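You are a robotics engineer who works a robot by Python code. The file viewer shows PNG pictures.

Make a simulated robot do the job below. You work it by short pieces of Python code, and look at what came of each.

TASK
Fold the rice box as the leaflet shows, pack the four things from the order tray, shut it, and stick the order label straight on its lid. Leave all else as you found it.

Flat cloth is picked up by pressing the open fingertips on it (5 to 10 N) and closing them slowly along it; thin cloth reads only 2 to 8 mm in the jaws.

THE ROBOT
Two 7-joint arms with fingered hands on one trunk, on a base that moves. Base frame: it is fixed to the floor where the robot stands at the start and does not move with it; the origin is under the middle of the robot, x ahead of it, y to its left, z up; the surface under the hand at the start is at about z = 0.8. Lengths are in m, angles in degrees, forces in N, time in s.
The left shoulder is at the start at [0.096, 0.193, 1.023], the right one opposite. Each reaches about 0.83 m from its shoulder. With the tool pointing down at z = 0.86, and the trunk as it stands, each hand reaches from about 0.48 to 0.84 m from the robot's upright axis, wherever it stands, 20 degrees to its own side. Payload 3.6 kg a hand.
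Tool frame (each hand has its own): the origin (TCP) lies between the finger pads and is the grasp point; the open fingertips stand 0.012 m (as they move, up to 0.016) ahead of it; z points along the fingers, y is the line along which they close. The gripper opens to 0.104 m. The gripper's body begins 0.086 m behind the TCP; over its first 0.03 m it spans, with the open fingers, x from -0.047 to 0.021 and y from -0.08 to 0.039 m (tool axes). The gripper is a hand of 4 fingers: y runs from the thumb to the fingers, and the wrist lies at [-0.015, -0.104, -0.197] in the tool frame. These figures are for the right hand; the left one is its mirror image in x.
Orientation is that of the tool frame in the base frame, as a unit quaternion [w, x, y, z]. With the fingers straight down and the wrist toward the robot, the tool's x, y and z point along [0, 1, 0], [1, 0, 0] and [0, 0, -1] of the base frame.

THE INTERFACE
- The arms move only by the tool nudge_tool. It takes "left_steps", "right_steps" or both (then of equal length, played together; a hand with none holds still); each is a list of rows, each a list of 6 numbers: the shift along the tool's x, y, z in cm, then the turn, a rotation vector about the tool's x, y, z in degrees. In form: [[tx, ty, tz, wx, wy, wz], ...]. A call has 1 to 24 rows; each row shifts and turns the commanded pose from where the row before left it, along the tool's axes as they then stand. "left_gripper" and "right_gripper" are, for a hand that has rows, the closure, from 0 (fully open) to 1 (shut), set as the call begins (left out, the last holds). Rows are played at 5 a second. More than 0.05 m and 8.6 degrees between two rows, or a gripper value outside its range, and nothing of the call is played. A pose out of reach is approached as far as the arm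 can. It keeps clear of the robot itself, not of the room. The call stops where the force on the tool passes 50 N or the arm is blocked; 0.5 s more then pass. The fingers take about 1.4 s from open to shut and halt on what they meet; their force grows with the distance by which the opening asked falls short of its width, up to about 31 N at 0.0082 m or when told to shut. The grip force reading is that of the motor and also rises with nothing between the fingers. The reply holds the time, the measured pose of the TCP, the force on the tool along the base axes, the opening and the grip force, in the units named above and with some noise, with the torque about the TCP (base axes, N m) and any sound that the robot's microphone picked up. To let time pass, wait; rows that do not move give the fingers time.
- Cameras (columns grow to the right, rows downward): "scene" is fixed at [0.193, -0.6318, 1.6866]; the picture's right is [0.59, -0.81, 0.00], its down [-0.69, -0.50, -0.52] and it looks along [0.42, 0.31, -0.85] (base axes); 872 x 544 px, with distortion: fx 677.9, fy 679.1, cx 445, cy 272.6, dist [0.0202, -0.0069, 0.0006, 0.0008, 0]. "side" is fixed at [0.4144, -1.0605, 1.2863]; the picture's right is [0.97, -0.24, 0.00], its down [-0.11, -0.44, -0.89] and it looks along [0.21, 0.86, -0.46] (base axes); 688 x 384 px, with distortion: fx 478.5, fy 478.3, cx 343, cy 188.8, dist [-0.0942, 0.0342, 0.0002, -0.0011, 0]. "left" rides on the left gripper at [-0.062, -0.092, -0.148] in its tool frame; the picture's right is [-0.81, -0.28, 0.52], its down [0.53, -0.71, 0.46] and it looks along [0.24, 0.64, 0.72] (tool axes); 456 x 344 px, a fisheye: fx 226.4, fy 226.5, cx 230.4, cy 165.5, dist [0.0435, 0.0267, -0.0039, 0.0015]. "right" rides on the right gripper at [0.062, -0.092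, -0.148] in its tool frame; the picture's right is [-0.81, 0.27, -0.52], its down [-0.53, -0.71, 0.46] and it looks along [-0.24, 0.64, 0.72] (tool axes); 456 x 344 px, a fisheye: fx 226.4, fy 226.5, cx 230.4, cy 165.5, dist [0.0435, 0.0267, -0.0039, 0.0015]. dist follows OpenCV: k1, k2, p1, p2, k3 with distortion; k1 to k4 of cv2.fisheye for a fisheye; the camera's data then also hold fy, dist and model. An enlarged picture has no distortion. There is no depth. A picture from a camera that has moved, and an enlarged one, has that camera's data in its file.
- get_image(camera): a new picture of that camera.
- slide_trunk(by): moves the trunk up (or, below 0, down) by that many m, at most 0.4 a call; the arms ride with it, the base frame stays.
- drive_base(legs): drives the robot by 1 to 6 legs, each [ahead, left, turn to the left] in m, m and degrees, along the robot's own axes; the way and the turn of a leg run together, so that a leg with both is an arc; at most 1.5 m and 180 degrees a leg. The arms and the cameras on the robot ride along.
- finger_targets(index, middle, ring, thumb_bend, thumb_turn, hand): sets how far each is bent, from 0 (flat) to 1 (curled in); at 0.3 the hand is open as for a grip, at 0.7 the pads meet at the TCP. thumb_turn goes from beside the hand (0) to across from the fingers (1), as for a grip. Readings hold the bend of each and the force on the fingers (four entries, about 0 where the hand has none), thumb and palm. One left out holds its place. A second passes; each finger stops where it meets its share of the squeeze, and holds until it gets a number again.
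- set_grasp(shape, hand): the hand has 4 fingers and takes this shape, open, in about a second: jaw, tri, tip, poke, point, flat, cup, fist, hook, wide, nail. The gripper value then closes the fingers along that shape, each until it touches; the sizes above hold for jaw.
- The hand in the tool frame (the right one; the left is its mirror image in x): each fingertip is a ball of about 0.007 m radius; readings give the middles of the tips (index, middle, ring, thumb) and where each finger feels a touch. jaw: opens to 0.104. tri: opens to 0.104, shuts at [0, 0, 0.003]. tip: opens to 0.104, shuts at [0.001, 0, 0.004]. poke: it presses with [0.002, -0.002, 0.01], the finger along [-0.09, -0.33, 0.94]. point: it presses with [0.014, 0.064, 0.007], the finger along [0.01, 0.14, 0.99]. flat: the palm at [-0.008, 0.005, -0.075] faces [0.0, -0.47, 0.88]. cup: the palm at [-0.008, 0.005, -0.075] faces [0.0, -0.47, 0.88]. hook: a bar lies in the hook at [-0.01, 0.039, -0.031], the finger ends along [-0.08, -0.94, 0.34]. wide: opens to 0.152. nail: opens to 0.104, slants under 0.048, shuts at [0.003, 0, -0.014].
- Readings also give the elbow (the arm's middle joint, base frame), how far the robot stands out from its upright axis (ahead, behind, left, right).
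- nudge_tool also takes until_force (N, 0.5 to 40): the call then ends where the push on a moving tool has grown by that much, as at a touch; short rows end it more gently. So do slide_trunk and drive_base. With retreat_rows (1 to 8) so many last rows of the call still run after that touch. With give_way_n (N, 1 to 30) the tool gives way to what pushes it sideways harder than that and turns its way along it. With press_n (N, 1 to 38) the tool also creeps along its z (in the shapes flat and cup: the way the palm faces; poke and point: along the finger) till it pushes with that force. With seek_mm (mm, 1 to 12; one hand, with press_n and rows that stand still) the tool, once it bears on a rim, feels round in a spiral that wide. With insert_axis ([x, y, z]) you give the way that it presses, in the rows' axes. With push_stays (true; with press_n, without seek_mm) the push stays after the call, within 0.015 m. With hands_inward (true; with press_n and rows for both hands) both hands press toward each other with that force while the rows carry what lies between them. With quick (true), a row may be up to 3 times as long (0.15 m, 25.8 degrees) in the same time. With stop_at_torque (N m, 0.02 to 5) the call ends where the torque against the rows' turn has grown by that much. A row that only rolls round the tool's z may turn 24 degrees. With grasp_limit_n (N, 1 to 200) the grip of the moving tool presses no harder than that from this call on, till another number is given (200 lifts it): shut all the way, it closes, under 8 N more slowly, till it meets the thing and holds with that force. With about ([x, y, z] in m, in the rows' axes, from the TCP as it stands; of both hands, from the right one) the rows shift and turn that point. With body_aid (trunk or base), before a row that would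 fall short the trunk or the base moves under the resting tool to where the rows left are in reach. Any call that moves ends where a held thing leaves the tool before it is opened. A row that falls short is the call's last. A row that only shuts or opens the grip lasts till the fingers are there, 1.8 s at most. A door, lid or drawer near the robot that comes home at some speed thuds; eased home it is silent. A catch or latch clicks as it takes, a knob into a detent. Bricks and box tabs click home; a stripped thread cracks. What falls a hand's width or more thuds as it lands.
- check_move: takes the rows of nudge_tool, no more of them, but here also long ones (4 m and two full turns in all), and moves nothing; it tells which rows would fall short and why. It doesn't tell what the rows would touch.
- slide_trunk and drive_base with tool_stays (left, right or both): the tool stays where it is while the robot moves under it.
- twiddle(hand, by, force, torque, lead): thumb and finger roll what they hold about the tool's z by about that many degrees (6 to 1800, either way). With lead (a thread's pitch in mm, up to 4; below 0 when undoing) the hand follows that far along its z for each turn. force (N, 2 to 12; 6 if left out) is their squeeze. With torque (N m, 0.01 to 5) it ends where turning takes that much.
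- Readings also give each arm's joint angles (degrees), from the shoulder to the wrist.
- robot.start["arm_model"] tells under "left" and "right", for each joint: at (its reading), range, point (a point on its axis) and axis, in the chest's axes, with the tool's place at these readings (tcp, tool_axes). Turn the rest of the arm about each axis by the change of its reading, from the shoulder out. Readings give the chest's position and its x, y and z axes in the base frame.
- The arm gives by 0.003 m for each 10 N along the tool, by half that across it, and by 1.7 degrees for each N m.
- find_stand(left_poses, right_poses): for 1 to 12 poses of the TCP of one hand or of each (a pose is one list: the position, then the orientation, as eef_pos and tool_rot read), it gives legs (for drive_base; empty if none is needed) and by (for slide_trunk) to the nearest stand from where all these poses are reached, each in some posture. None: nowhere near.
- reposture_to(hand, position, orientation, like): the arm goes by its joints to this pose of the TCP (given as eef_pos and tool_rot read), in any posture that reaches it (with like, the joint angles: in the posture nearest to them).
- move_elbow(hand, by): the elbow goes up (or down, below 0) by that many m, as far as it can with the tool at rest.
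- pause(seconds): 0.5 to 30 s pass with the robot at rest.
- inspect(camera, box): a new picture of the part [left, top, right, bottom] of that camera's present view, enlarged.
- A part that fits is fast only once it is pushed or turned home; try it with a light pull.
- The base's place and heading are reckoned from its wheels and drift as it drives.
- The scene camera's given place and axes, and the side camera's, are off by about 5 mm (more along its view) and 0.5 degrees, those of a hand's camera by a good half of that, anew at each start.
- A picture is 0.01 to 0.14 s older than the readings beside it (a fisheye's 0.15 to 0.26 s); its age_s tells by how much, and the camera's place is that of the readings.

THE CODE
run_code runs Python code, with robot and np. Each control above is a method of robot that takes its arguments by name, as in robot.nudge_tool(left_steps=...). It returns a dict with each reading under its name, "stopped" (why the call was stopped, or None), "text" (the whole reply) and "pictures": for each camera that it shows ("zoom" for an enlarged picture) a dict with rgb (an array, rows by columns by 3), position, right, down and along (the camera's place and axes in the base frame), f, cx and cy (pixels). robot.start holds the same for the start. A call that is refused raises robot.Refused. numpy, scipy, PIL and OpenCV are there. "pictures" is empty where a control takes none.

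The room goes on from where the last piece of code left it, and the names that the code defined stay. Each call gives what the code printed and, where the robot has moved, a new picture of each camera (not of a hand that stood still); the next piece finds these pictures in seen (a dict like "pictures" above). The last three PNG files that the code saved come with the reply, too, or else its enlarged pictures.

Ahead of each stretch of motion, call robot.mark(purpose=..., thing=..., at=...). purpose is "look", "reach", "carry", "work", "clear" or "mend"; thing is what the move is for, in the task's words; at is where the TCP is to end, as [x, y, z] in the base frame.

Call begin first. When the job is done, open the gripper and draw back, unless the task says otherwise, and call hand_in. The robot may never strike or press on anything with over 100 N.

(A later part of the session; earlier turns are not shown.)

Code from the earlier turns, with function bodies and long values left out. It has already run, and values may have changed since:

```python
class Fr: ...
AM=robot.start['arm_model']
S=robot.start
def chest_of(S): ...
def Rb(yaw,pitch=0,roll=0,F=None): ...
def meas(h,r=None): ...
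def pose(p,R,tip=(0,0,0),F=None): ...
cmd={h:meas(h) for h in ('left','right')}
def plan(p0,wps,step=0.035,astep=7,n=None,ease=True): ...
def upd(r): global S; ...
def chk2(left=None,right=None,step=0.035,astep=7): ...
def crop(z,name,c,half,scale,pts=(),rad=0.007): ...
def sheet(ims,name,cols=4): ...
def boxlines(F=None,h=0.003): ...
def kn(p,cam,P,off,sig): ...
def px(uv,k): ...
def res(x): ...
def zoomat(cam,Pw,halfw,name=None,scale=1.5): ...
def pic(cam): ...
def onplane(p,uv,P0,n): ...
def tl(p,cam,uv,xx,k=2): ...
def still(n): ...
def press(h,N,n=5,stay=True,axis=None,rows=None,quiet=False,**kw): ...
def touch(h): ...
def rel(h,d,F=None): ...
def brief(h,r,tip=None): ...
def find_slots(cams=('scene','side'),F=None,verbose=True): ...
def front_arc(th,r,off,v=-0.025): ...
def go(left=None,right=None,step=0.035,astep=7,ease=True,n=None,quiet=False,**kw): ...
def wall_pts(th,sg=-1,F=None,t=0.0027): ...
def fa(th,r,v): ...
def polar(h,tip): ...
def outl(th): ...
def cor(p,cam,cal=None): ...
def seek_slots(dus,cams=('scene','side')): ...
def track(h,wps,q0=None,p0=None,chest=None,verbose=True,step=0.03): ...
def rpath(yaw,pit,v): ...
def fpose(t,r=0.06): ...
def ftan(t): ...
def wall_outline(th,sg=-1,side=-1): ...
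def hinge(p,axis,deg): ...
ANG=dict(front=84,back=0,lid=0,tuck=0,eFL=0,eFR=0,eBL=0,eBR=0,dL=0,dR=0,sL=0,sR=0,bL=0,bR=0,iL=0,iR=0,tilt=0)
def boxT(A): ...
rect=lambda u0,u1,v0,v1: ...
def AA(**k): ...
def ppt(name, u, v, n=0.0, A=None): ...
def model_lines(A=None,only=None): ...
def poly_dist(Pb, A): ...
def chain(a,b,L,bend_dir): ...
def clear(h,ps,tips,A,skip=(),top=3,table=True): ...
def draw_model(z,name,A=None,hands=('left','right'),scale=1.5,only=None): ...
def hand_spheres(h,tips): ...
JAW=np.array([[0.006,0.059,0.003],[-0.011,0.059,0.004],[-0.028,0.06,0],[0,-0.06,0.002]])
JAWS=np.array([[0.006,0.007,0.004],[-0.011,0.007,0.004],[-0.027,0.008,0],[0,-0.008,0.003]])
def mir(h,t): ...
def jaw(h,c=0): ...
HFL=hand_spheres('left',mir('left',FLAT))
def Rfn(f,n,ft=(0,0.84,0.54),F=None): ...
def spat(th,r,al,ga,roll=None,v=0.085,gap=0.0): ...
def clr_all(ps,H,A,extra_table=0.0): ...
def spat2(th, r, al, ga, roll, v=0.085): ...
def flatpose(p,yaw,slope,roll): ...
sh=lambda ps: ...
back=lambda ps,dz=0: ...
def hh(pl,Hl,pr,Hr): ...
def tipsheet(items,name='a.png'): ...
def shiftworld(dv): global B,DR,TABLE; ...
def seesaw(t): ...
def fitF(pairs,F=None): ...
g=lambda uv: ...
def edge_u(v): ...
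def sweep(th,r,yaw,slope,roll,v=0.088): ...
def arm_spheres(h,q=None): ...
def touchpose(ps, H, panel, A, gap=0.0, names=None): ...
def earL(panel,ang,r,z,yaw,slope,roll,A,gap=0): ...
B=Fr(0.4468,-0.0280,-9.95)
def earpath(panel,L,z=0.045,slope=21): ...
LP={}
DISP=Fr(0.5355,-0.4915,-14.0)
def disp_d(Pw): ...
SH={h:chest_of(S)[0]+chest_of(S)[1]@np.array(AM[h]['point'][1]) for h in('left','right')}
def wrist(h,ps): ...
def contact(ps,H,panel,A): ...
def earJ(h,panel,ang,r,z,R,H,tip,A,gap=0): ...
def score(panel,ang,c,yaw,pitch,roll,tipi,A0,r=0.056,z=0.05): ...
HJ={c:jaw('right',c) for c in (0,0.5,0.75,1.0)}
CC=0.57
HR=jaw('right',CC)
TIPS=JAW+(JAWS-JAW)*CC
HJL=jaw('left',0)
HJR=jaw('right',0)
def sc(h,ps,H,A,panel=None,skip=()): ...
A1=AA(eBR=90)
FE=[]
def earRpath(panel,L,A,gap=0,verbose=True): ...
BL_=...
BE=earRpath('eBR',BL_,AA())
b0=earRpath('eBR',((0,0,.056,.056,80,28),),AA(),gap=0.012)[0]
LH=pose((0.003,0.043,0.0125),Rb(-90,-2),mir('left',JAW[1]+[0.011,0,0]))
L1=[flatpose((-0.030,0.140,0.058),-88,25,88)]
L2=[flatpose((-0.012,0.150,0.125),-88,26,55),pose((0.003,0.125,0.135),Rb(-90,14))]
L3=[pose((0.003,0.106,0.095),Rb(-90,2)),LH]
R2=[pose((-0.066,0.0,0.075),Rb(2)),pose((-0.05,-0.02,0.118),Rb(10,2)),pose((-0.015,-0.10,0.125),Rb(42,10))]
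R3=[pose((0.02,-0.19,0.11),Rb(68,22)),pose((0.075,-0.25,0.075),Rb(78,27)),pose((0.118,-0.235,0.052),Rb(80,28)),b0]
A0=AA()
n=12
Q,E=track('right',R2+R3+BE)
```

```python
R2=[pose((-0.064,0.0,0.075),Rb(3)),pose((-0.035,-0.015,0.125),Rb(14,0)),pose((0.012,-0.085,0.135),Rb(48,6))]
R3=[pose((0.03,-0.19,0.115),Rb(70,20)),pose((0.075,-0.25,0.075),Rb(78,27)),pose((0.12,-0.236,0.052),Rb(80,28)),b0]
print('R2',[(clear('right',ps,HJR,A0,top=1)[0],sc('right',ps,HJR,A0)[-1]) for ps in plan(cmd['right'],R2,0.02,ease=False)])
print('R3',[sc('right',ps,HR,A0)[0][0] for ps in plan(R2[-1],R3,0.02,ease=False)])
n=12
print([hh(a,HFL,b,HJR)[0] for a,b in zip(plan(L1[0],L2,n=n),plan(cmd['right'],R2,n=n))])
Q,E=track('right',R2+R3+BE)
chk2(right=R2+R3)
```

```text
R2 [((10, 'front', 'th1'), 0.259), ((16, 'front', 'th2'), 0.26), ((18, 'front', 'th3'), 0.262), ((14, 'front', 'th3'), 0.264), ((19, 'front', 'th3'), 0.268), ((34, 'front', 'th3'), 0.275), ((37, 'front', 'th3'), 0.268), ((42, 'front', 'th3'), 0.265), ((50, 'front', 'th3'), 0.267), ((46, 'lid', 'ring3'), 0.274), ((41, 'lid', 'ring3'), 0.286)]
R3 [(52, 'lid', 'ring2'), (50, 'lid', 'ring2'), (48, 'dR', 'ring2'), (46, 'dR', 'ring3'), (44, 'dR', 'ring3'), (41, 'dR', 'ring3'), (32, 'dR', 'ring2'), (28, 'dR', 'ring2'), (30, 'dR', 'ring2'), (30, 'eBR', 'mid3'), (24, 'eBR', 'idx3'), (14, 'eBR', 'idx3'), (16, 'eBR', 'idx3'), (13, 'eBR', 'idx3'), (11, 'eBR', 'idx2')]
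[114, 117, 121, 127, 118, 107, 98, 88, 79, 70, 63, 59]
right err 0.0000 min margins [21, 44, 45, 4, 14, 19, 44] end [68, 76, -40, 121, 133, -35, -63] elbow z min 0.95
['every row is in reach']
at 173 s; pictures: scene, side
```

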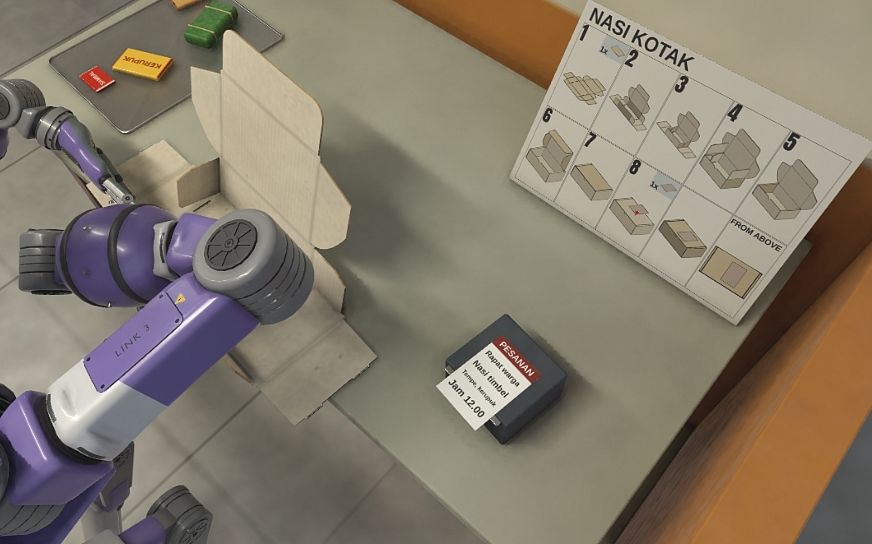

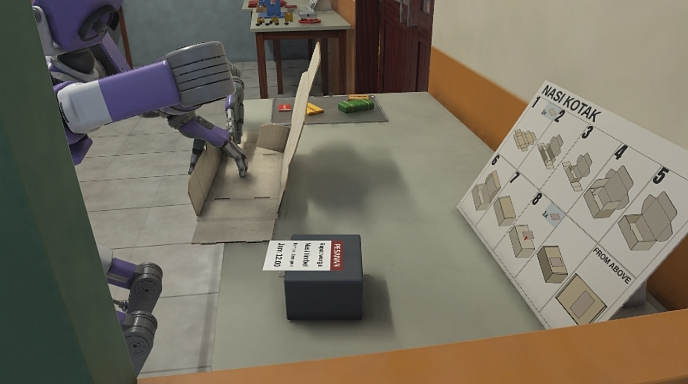

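```python
robot.mark(purpose='clear',thing='front-left corner ear of the rice box',at=[float(x) for x in L1[-1][0]])
r=go(left=L1,n=3,quiet=True)
robot.mark(purpose='reach',thing='base of the rice box (left hand), back-right corner ear (right hand)',at=[float(x) for x in b0[0]])
r=go(left=L2,right=R2,step=0.035,astep=7.5)
r=upd(robot.set_grasp(shape='jaw',hand='left'))
for h in('left','right'): print(h,(meas(h)[0]-cmd[h][0]).round(4)); cmd[h]=meas(h)
Bn=find_slots()
z=zoomat('side',B.w([0.0,0.0,0.05]),100)
draw_model(z,'a.png',A=AA(),hands=())
z=zoomat('scene',B.w([0.0,0.05,0.05]),140)
draw_model(z,'b.png',A=AA(),hands=(),scale=1.2)
```

```text
left tcp(box mm) [  4.4 125.4 135.4] F(box) [-0.1  0.6 -0.1] open 0.0 ff [0.0, 0.0, 0.0, 0.0, 0.0, 0.1] q [104, 43, -43, 99, 116, -87, -44]
    tips(box mm) [[-7.2, 37.3, 182.0], [14.5, 29.5, 175.0], [38.0, 36.7, 182.0], [-36.4, 82.3, 194.3]]
right tcp(box mm) [ 16.3 -85.6 125. ] F(box) [-0.3 -0.5  0.2] open 0.1042 ff [0.0, 0.0, 0.0, 0.0, 0.0, 0.1] q [143, 65, -90, 133, 84, -61, 36]
    tips(box mm) [[51.5, -38.5, 125.9], [63.9, -49.0, 125.0], [76.8, -59.2, 128.9], [-23.5, -128.6, 118.0]]
    ["left joints allow a turn about the tool's z of: [130.0, -230.0]", "right joints allow a turn about the tool's z of: [140.0, -200.0]"]
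left [0.0014 0.0005 0.0004]
right [ 0.004  -0.001  -0.0103]
[(0, 'side', [-0.0002, -0.0005]), (1, 'side', [0.001, -0.0002]), (2, 'side', [-0.0001, -0.0006]), (3, 'side', [0.0002, -0.0004])]
shift [ 0.2 -0.4] turn -0.06
at 179 s; pictures: scene, right, left, side, a.png, b.png
```

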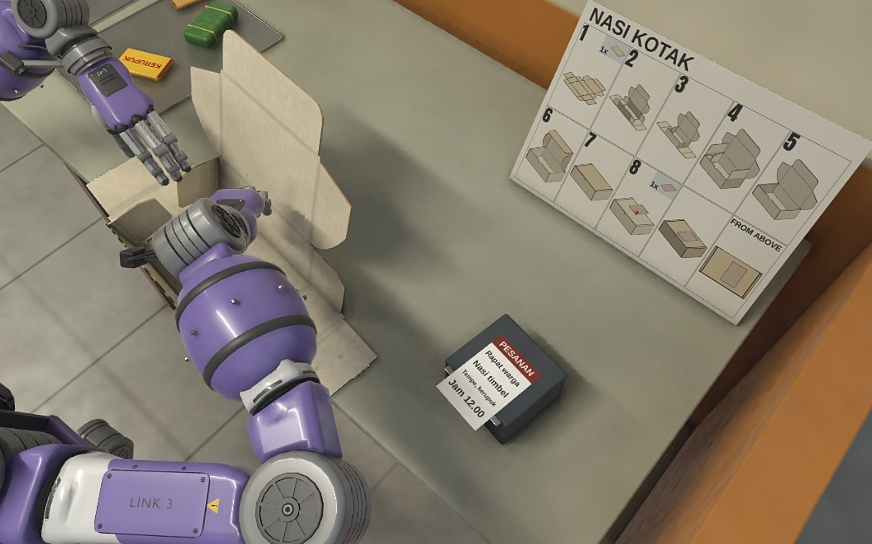

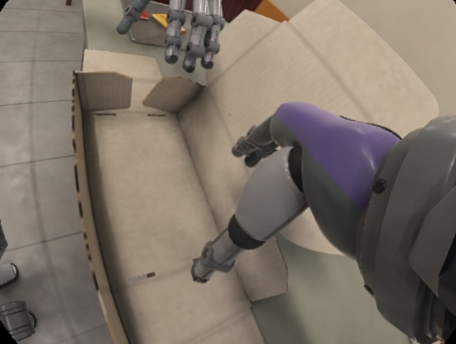

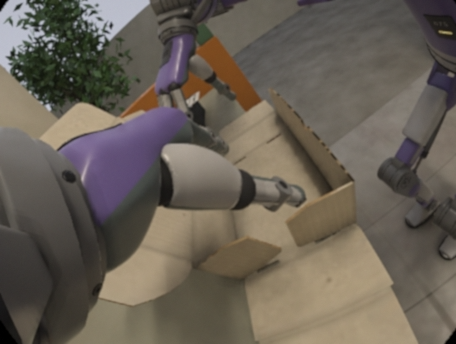

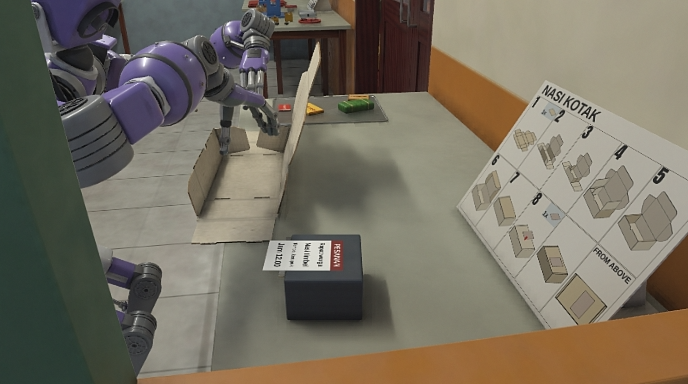

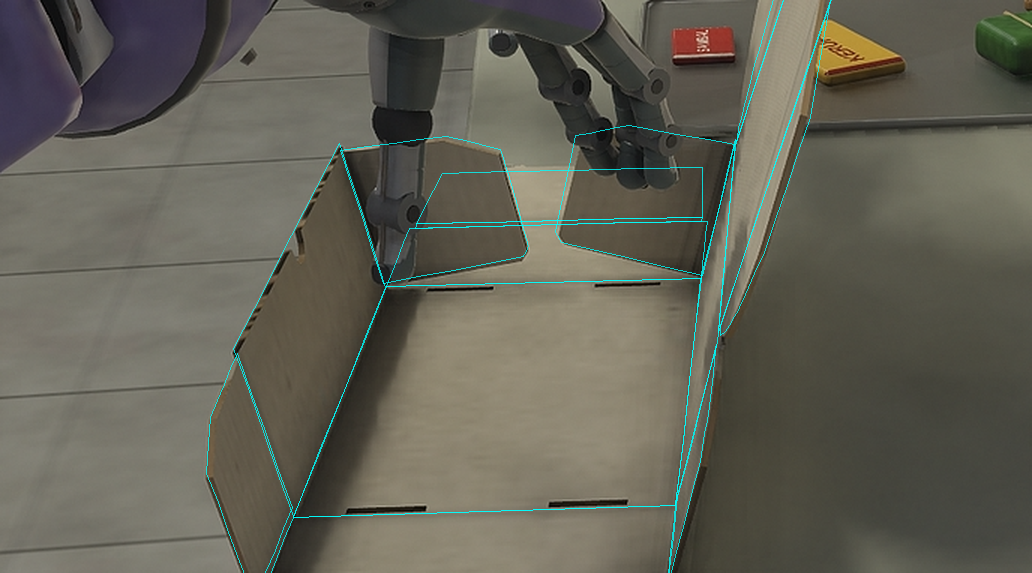

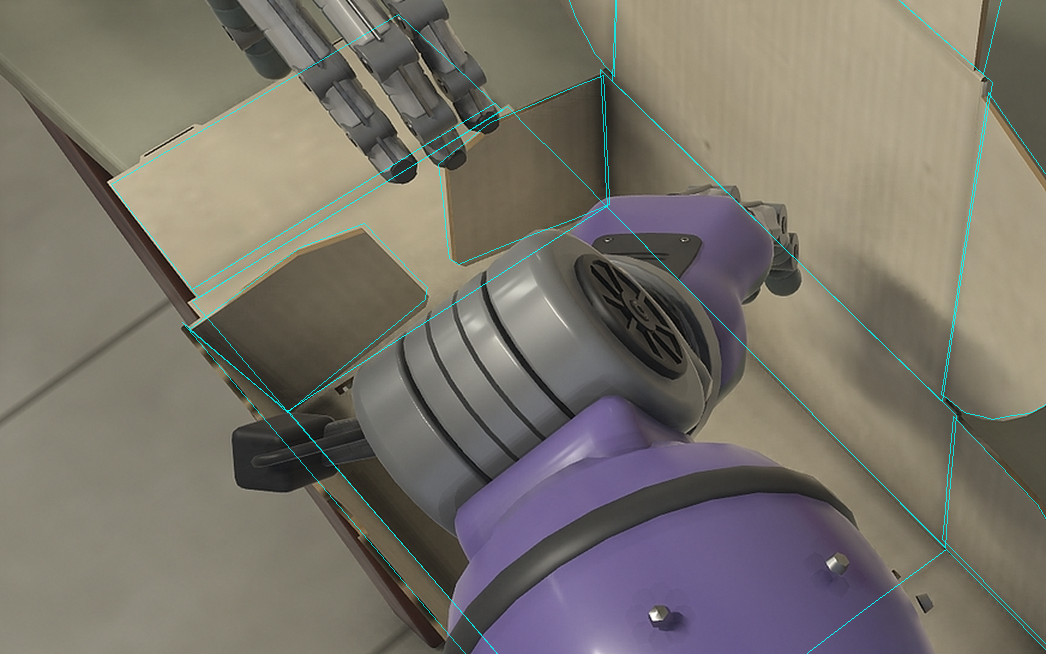

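```python
r=go(left=L3,right=R3,step=0.03,right_gripper=CC,left_gripper=0)
r=press('left',18,n=3)
print(np.array(S['right_fingertips']).round(4),TIPS.round(4))
z=zoomat('side',B.w([0.04,-0.12,0.05]),100)
draw_model(z,'a.png',A=AA(),hands=('right',))
```

```text
left tcp(box mm) [  2.  101.   17.7] F(box) [-0.7  0.1  0. ] open 0.1008 ff [0.1, 0.0, 0.0, 0.0, 0.0, 0.1] q [99, 39, -55, 105, 97, -85, -41]
    tips(box mm) [[-5.0, 42.5, 13.0], [12.9, 41.6, 11.8], [29.4, 41.8, 16.1], [1.5, 160.7, 17.8]]
right tcp(box mm) [ 119.2 -202.5   36.1] F(box) [ 0.3 -0.8 -0.5] open 0.0442 ff [0.0, 0.0, 0.0, 0.1, 0.0, 0.1] q [118, 74, -91, 90, 153, -53, -83]
    tips(box mm) [[118.1, -174.7, 45.9], [134.9, -175.8, 46.6], [150.3, -180.2, 49.1], [115.2, -227.0, 19.5]]
    ["left joints allow a turn about the tool's z of: [150.0, -220.0]", "right joints allow a turn about the tool's z of: [30.0, -130.0]"]
left tcp(box mm) [  2.8 100.1  15. ] F(box) [-0.2  2.7 13.9] open 0.1001 ff [0.0, 14.0, 0.1, 0.0, 0.0, 0.0] q [98, 40, -54, 105, 97, -83, -42]
    tips(box mm) [[-4.0, 41.5, 11.7], [14.3, 40.8, 11.9], [30.4, 40.9, 15.3], [2.3, 159.8, 13.6]]
    ["left joints allow a turn about the tool's z of: [150.0, -180.0]"]
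[[ 0.0059  0.0286  0.0042]
 [-0.0108  0.0305  0.0044]
 [-0.0268  0.0303  0.0013]
 [-0.0004 -0.0298  0.0029]] [[ 0.006   0.0294  0.0036]
 [-0.011   0.0294  0.004 ]
 [-0.0274  0.0304  0.    ]
 [ 0.     -0.0304  0.0026]]
at 183 s; pictures: scene, right, left, side, a.png
```

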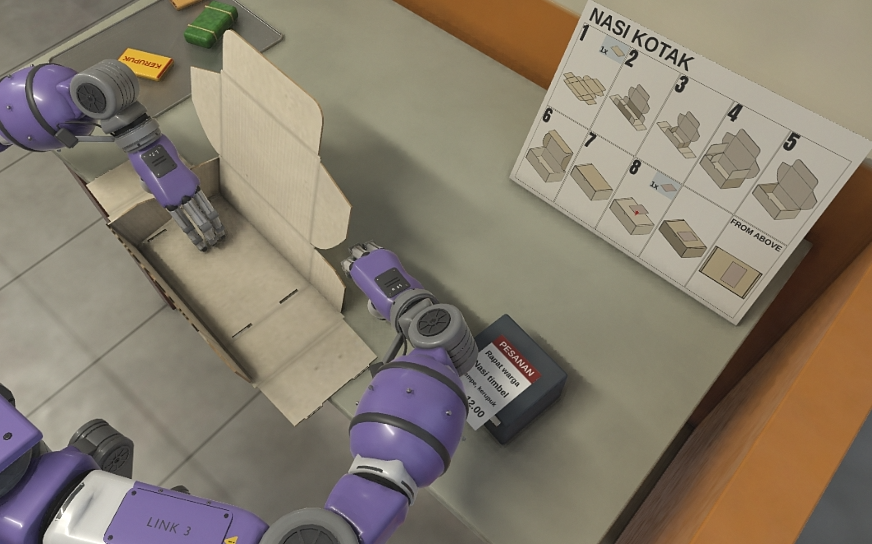

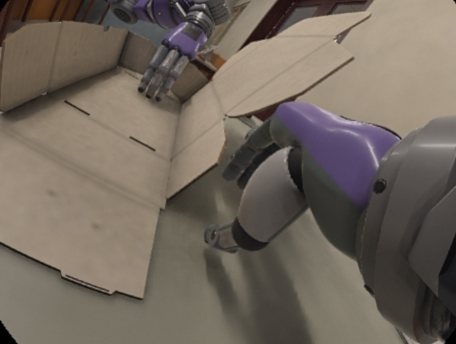

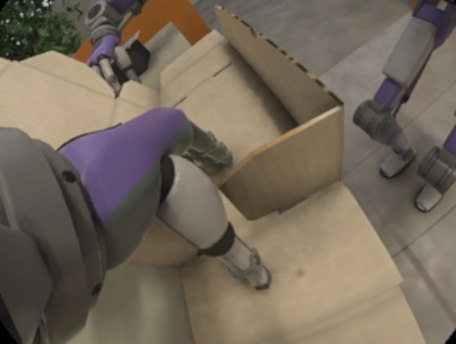

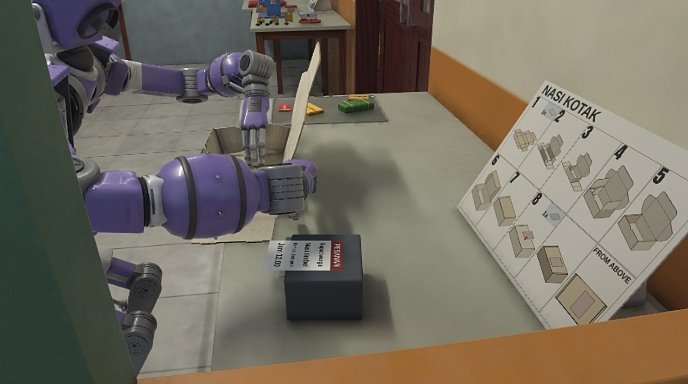

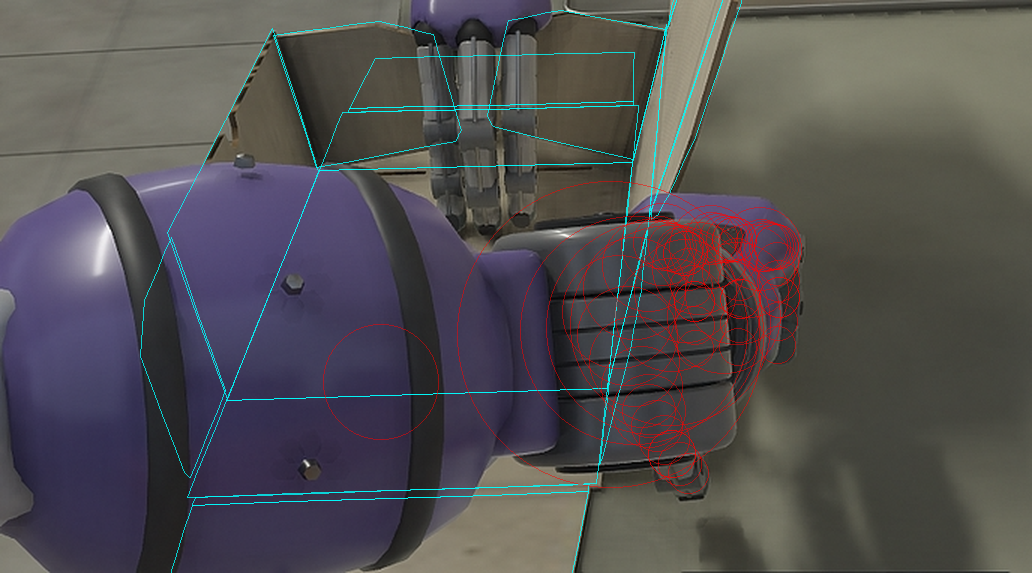

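```python
cmd['right']=meas('right')
BL_=((0,0,.056,.052,80,29),(30,0,.056,.050,78,30),(60,0,.058,.048,76,31),(90,1,.054,.047,76,33),(115,2,.044,.046,78,34),(136,2,.051,.046,80,35))
BE=earRpath('eBR',BL_,AA(back=77),verbose=False)
robot.mark(purpose='work',thing='back-right corner ear of the rice box',at=[float(x) for x in BE[-1][0]])
r=go(right=BE,n=11)
z=zoomat('scene',B.w([0.04,-0.1,0.05]),70)
draw_model(z,'a.png',A=AA(back=77,eBR=136),hands=(),only=('eBR','back','base','eBL'),scale=1.2)
z=zoomat('left',B.w([0.04,-0.1,0.05]),50)
draw_model(z,'b.png',A=AA(back=77,eBR=136),hands=(),only=('eBR','back','base','eBL'),scale=1.5)
```

```text
right tcp(box mm) [  16.  -110.8   40.3] F(box) [-0.1 -1.5  0. ] open 0.0451 ff [0.1, 0.1, 1.1, 0.0, 0.0, 0.1] q [109, 81, -89, 121, 153, -28, -82]
    tips(box mm) [[14.7, -84.3, 53.3], [31.4, -85.6, 54.2], [48.0, -91.4, 57.4], [12.4, -133.3, 20.8]]
    ["right joints allow a turn about the tool's z of: [20.0, -160.0]"]
at 186 s; pictures: scene, right, left, side, a.png, b.png
```

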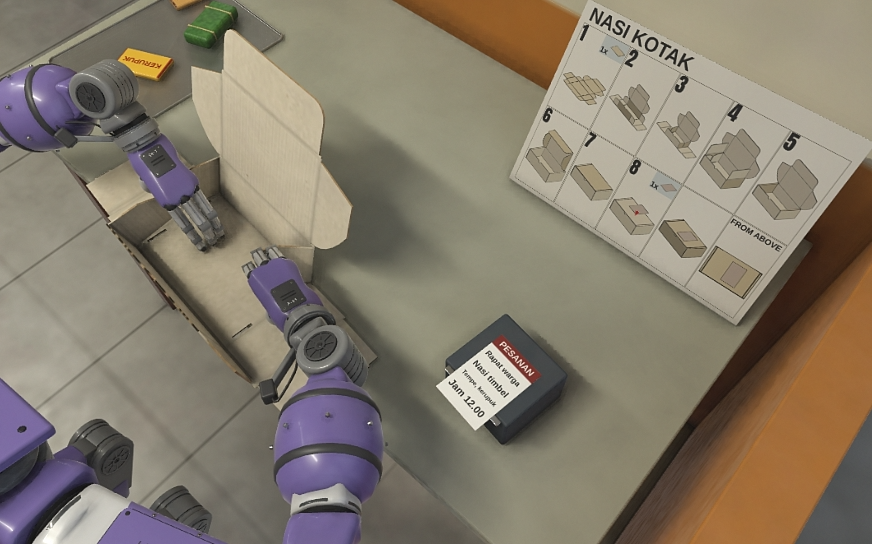

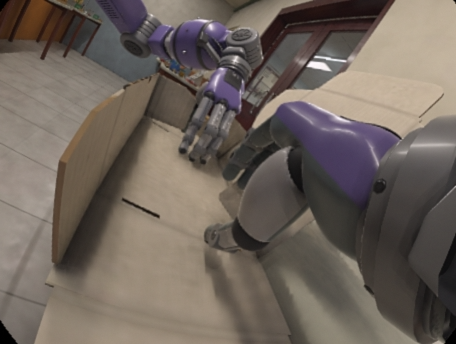

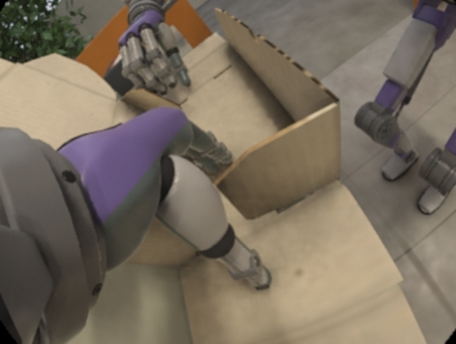

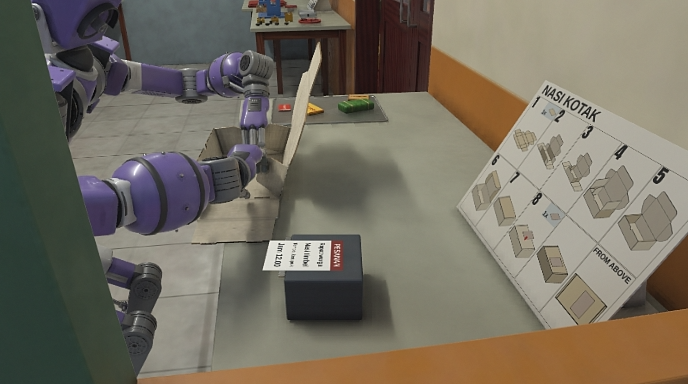

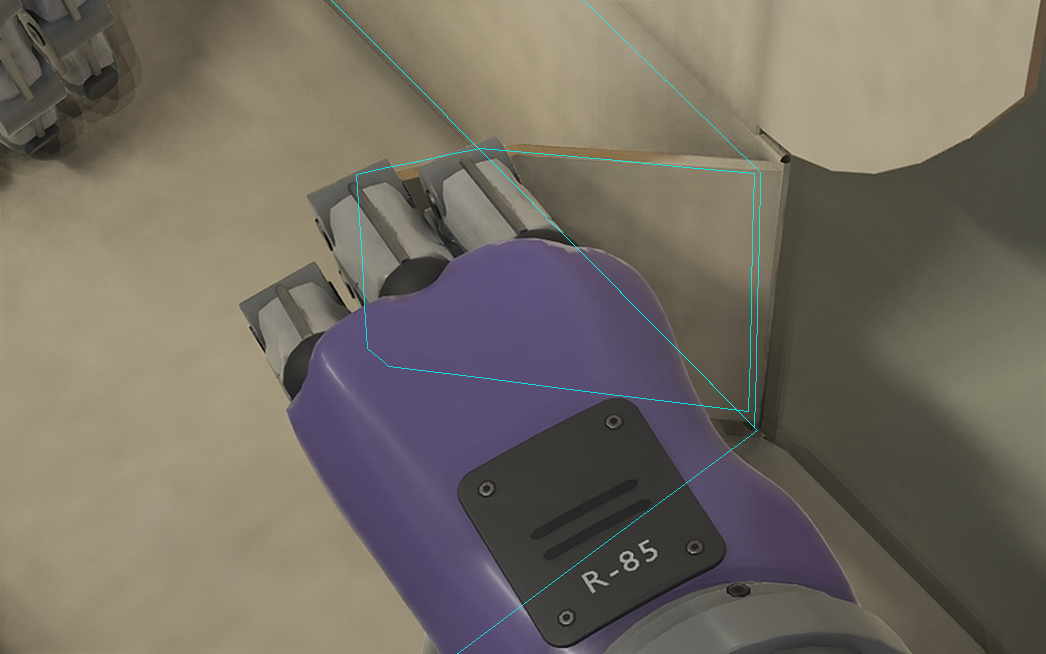

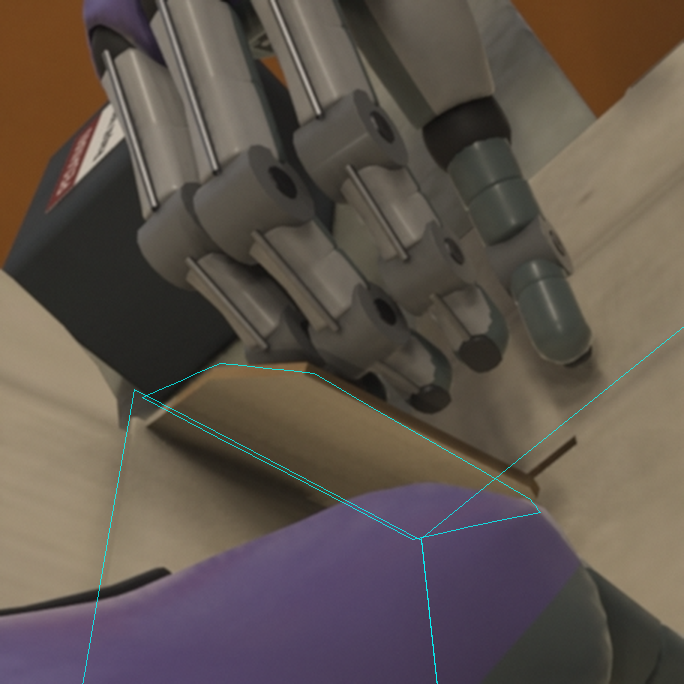

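```python
ANG.update(eBR=90,back=74)
deep=(BE[-1][0]+B.R@np.array([0.0005,0.003,0]),BE[-1][1])
FL_=((0,2,.056,.054,100,34),(30,2,.056,.052,100,34),(60,2,.058,.05,99,35),(90,1,.054,.048,98,35),(115,0,.050,.047,96,36),(138,0,.054,.047,95,36))
FE=earRpath('eFR',FL_,AA())
f0=earRpath('eFR',((0,2,.056,.056,100,34),),AA(),gap=0.012)[0]
RO=[pose((0.008,-0.16,0.046),Rb(84,35)),pose((-0.02,-0.225,0.046),Rb(90,35)),pose((-0.065,-0.248,0.045),Rb(95,35)),pose((-0.12,-0.243,0.043),Rb(99,34)),f0]
print([sc('right',ps,HR,AA())[0][0] for ps in plan(RO[0],RO[1:],0.012,ease=False)])
track('right',[deep]+RO+FE); chk2(right=[deep]+RO+FE)
```

```text
0 [-124. -205.   37.] [[(38, 'iR', 'th3'), (41, 'front', 'ring2')], 'ring2', 72, 51, 'disp', 123, 'w', 0.316]
30 [ -96. -205.   40.] [[(16, 'iR', 'th3'), (24, 'bR', 'th3')], 'ring2', 70, 53, 'disp', 99, 'w', 0.338]
60 [ -69. -191.   42.] [[(12, 'iR', 'th3'), (13, 'bR', 'th3')], 'ring2', 68, 58, 'disp', 79, 'w', 0.353]
90 [ -41. -165.   46.] [[(16, 'sR', 'th3'), (19, 'TABLE', 'th3')], 'mid2', 65, 56, 'disp', 67, 'w', 0.363]
115 [ -29. -134.   43.] [[(13, 'sR', 'th3'), (16, 'TABLE', 'th3')], 'idx2', 66, 53, 'disp', 72, 'w', 0.36]
138 [ -36. -111.   42.] [[(12, 'sR', 'th3'), (15, 'TABLE', 'th3')], 'idx2', 66, 58, 'disp', 91, 'w', 0.345]
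0 [-136. -205.   37.] [[(44, 'front', 'ring2'), (50, 'iR', 'th3')], 'ring2', 74, 51, 'disp', 134, 'w', 0.307]
[(9, 'eBR', 'mid2'), (16, 'bR', 'th3'), (16, 'iR', 'th3'), (16, 'iR', 'th3'), (16, 'iR', 'th3'), (16, 'iR', 'th3'), (16, 'iR', 'th3'), (16, 'iR', 'th3'), (16, 'iR', 'th3'), (15, 'iR', 'th3'), (15, 'iR', 'th3'), (15, 'iR', 'th3'), (11, 'eFR', 'mid3'), (11, 'eFR', 'mid3'), (10, 'eFR', 'ring3'), (6, 'eFR', 'ring3'), (5, 'eFR', 'ring3'), (9, 'eFR', 'ring2'), (12, 'eFR', 'ring2')]
right err 0.0000 min margins [63, 41, 56, 16, 0, 48, 68] end [98, 81, -77, 121, 155, -44, -87] elbow z min 1.00
['every row is in reach']
at 186 s; pictures: scene, side
```

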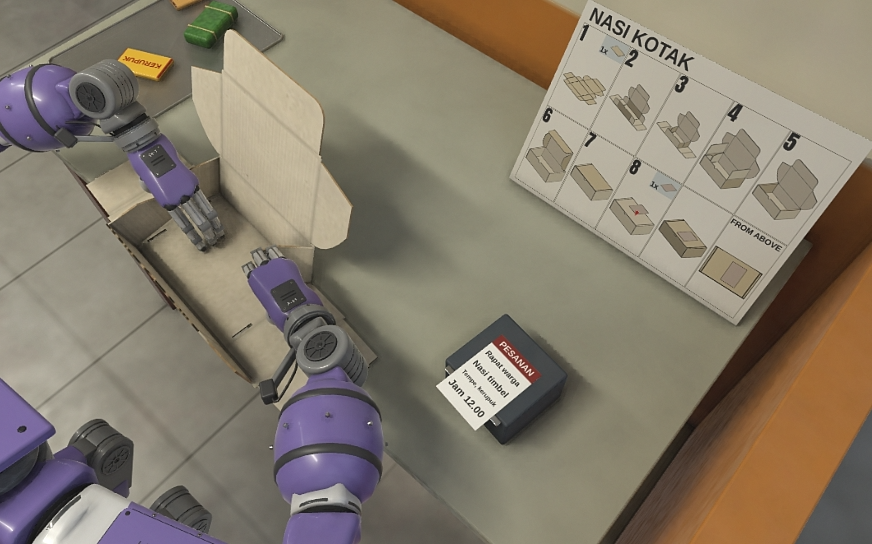

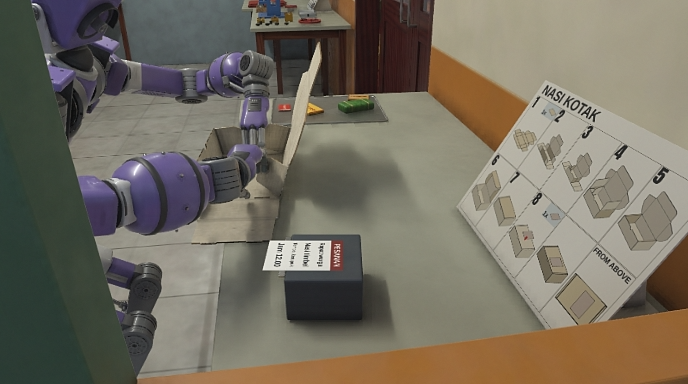

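```python
FL_=((0,2,.056,.054,94,35),(30,2,.056,.052,94,35),(60,2,.058,.05,94,35),(90,1,.054,.048,94,35),(115,0,.050,.047,93,36),(139,0,.053,.047,93,36))
FE=earRpath('eFR',FL_,AA(),verbose=False)
f0=earRpath('eFR',((0,2,.056,.056,94,35),),AA(),gap=0.010)[0]
RO=[pose((0.008,-0.16,0.046),Rb(83,35)),pose((-0.02,-0.228,0.046),Rb(87,35)),pose((-0.07,-0.253,0.045),Rb(91,35)),pose((-0.132,-0.247,0.043),Rb(94,35)),f0]
print(min([sc('right',ps,HR,AA())[0][0] for ps in plan(RO[1],RO[2:],0.01,ease=False)]))
r=go(right=[deep],n=1,quiet=True)
robot.mark(purpose='reach',thing='front-right corner ear of the rice box',at=[float(x) for x in f0[0]])
r=go(right=RO,step=0.03)
z=zoomat('scene',B.w([0.0,-0.12,0.05]),90)
draw_model(z,'a.png',A=AA(),hands=(),only=('eBR','back','base','eBL','eFR','front'),scale=1.2)
```

```text
0 [-137. -202.   36.] [[(44, 'front', 'ring2'), (53, 'iR', 'th3')], 'ring2', 74, 51, 'disp', 153, 'w', 0.293]
(10, 'eFR', 'ring2')
right tcp(box mm) [-135.7 -201.9   36.1] F(box) [ 0.   0.5 -0.7] open 0.0452 ff [0.0, 0.0, 0.0, 0.1, 0.1, 0.1] q [106, 108, -94, 133, 161, -54, -103]
    tips(box mm) [[-143.3, -176.4, 48.9], [-126.8, -173.6, 49.9], [-109.3, -175.2, 53.0], [-133.7, -224.6, 16.7]]
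    ["right joints allow a turn about the tool's z of: [30.0, -140.0]"]
at 189 s; pictures: scene, right, side, a.png
```

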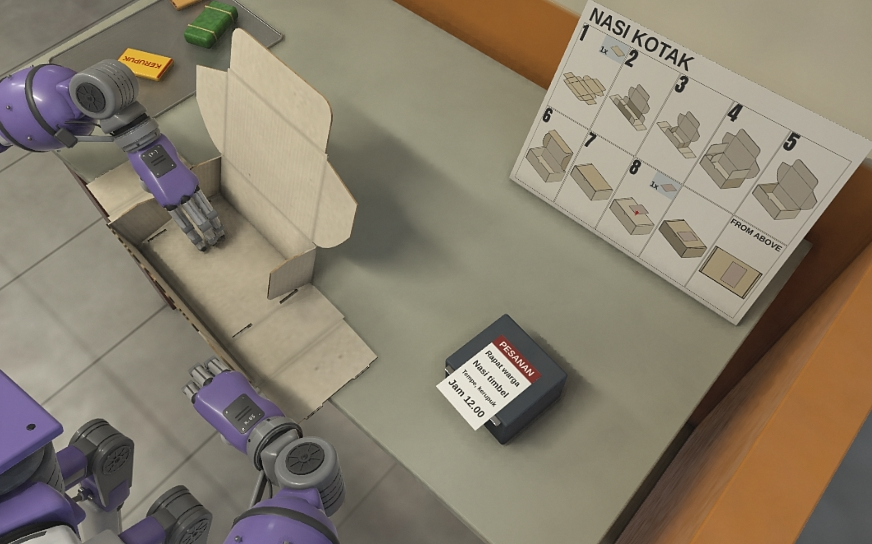

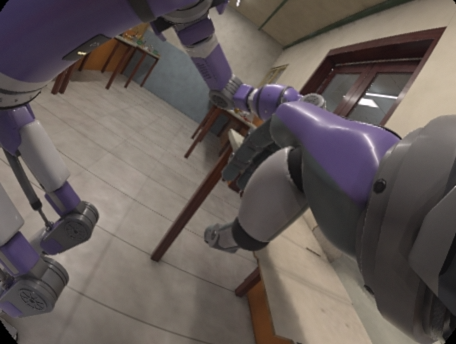

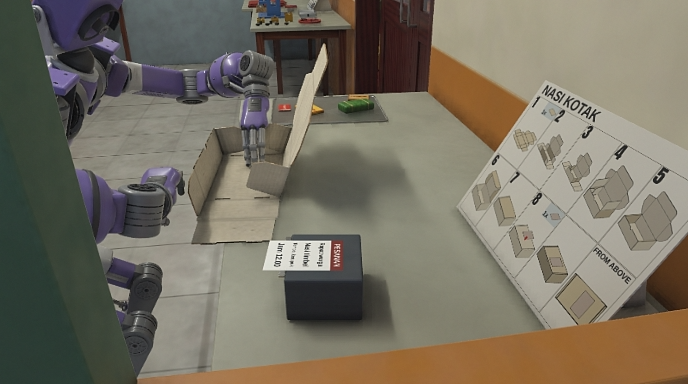

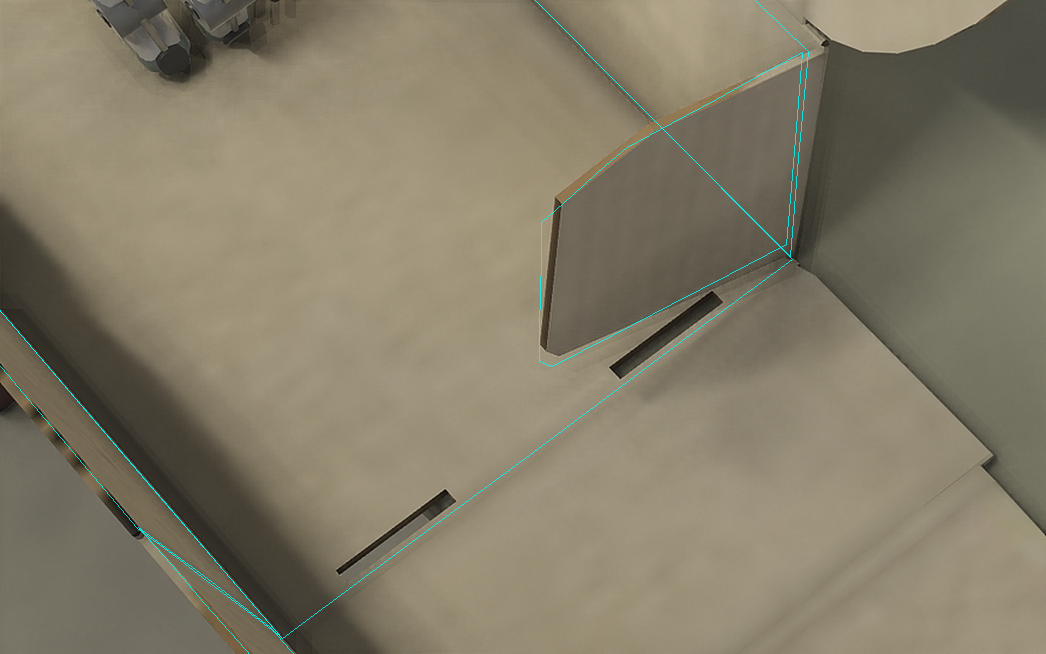

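```python
ANG.update(back=70.5)
robot.mark(purpose='work',thing='front-right corner ear of the rice box',at=[float(x) for x in FE[-1][0]])
r=go(right=FE,n=11)
z=zoomat('scene',B.w([-0.03,-0.1,0.05]),70)
draw_model(z,'a.png',A=AA(front=79,eFR=136),hands=(),only=('eFR','front','base','eBR'),scale=1.2)
z=zoomat('left',B.w([-0.04,-0.1,0.05]),50)
draw_model(z,'b.png',A=AA(front=79,eFR=136),hands=(),only=('eFR','front','base','eBR'),scale=1.5)
```

```text
right tcp(box mm) [ -36.7 -111.4   39.8] F(box) [ 0.7 -1.3 -0.1] open 0.0451 ff [1.1, 0.1, 0.0, 0.0, 0.0, 0.0] q [106, 82, -87, 122, 157, -41, -90]
    tips(box mm) [[-44.2, -87.6, 52.5], [-26.6, -84.9, 53.9], [-11.1, -85.1, 57.7], [-35.0, -133.8, 20.0]]
    ["right joints allow a turn about the tool's z of: [30.0, -160.0]"]
at 192 s; pictures: scene, right, side, a.png, b.png
```

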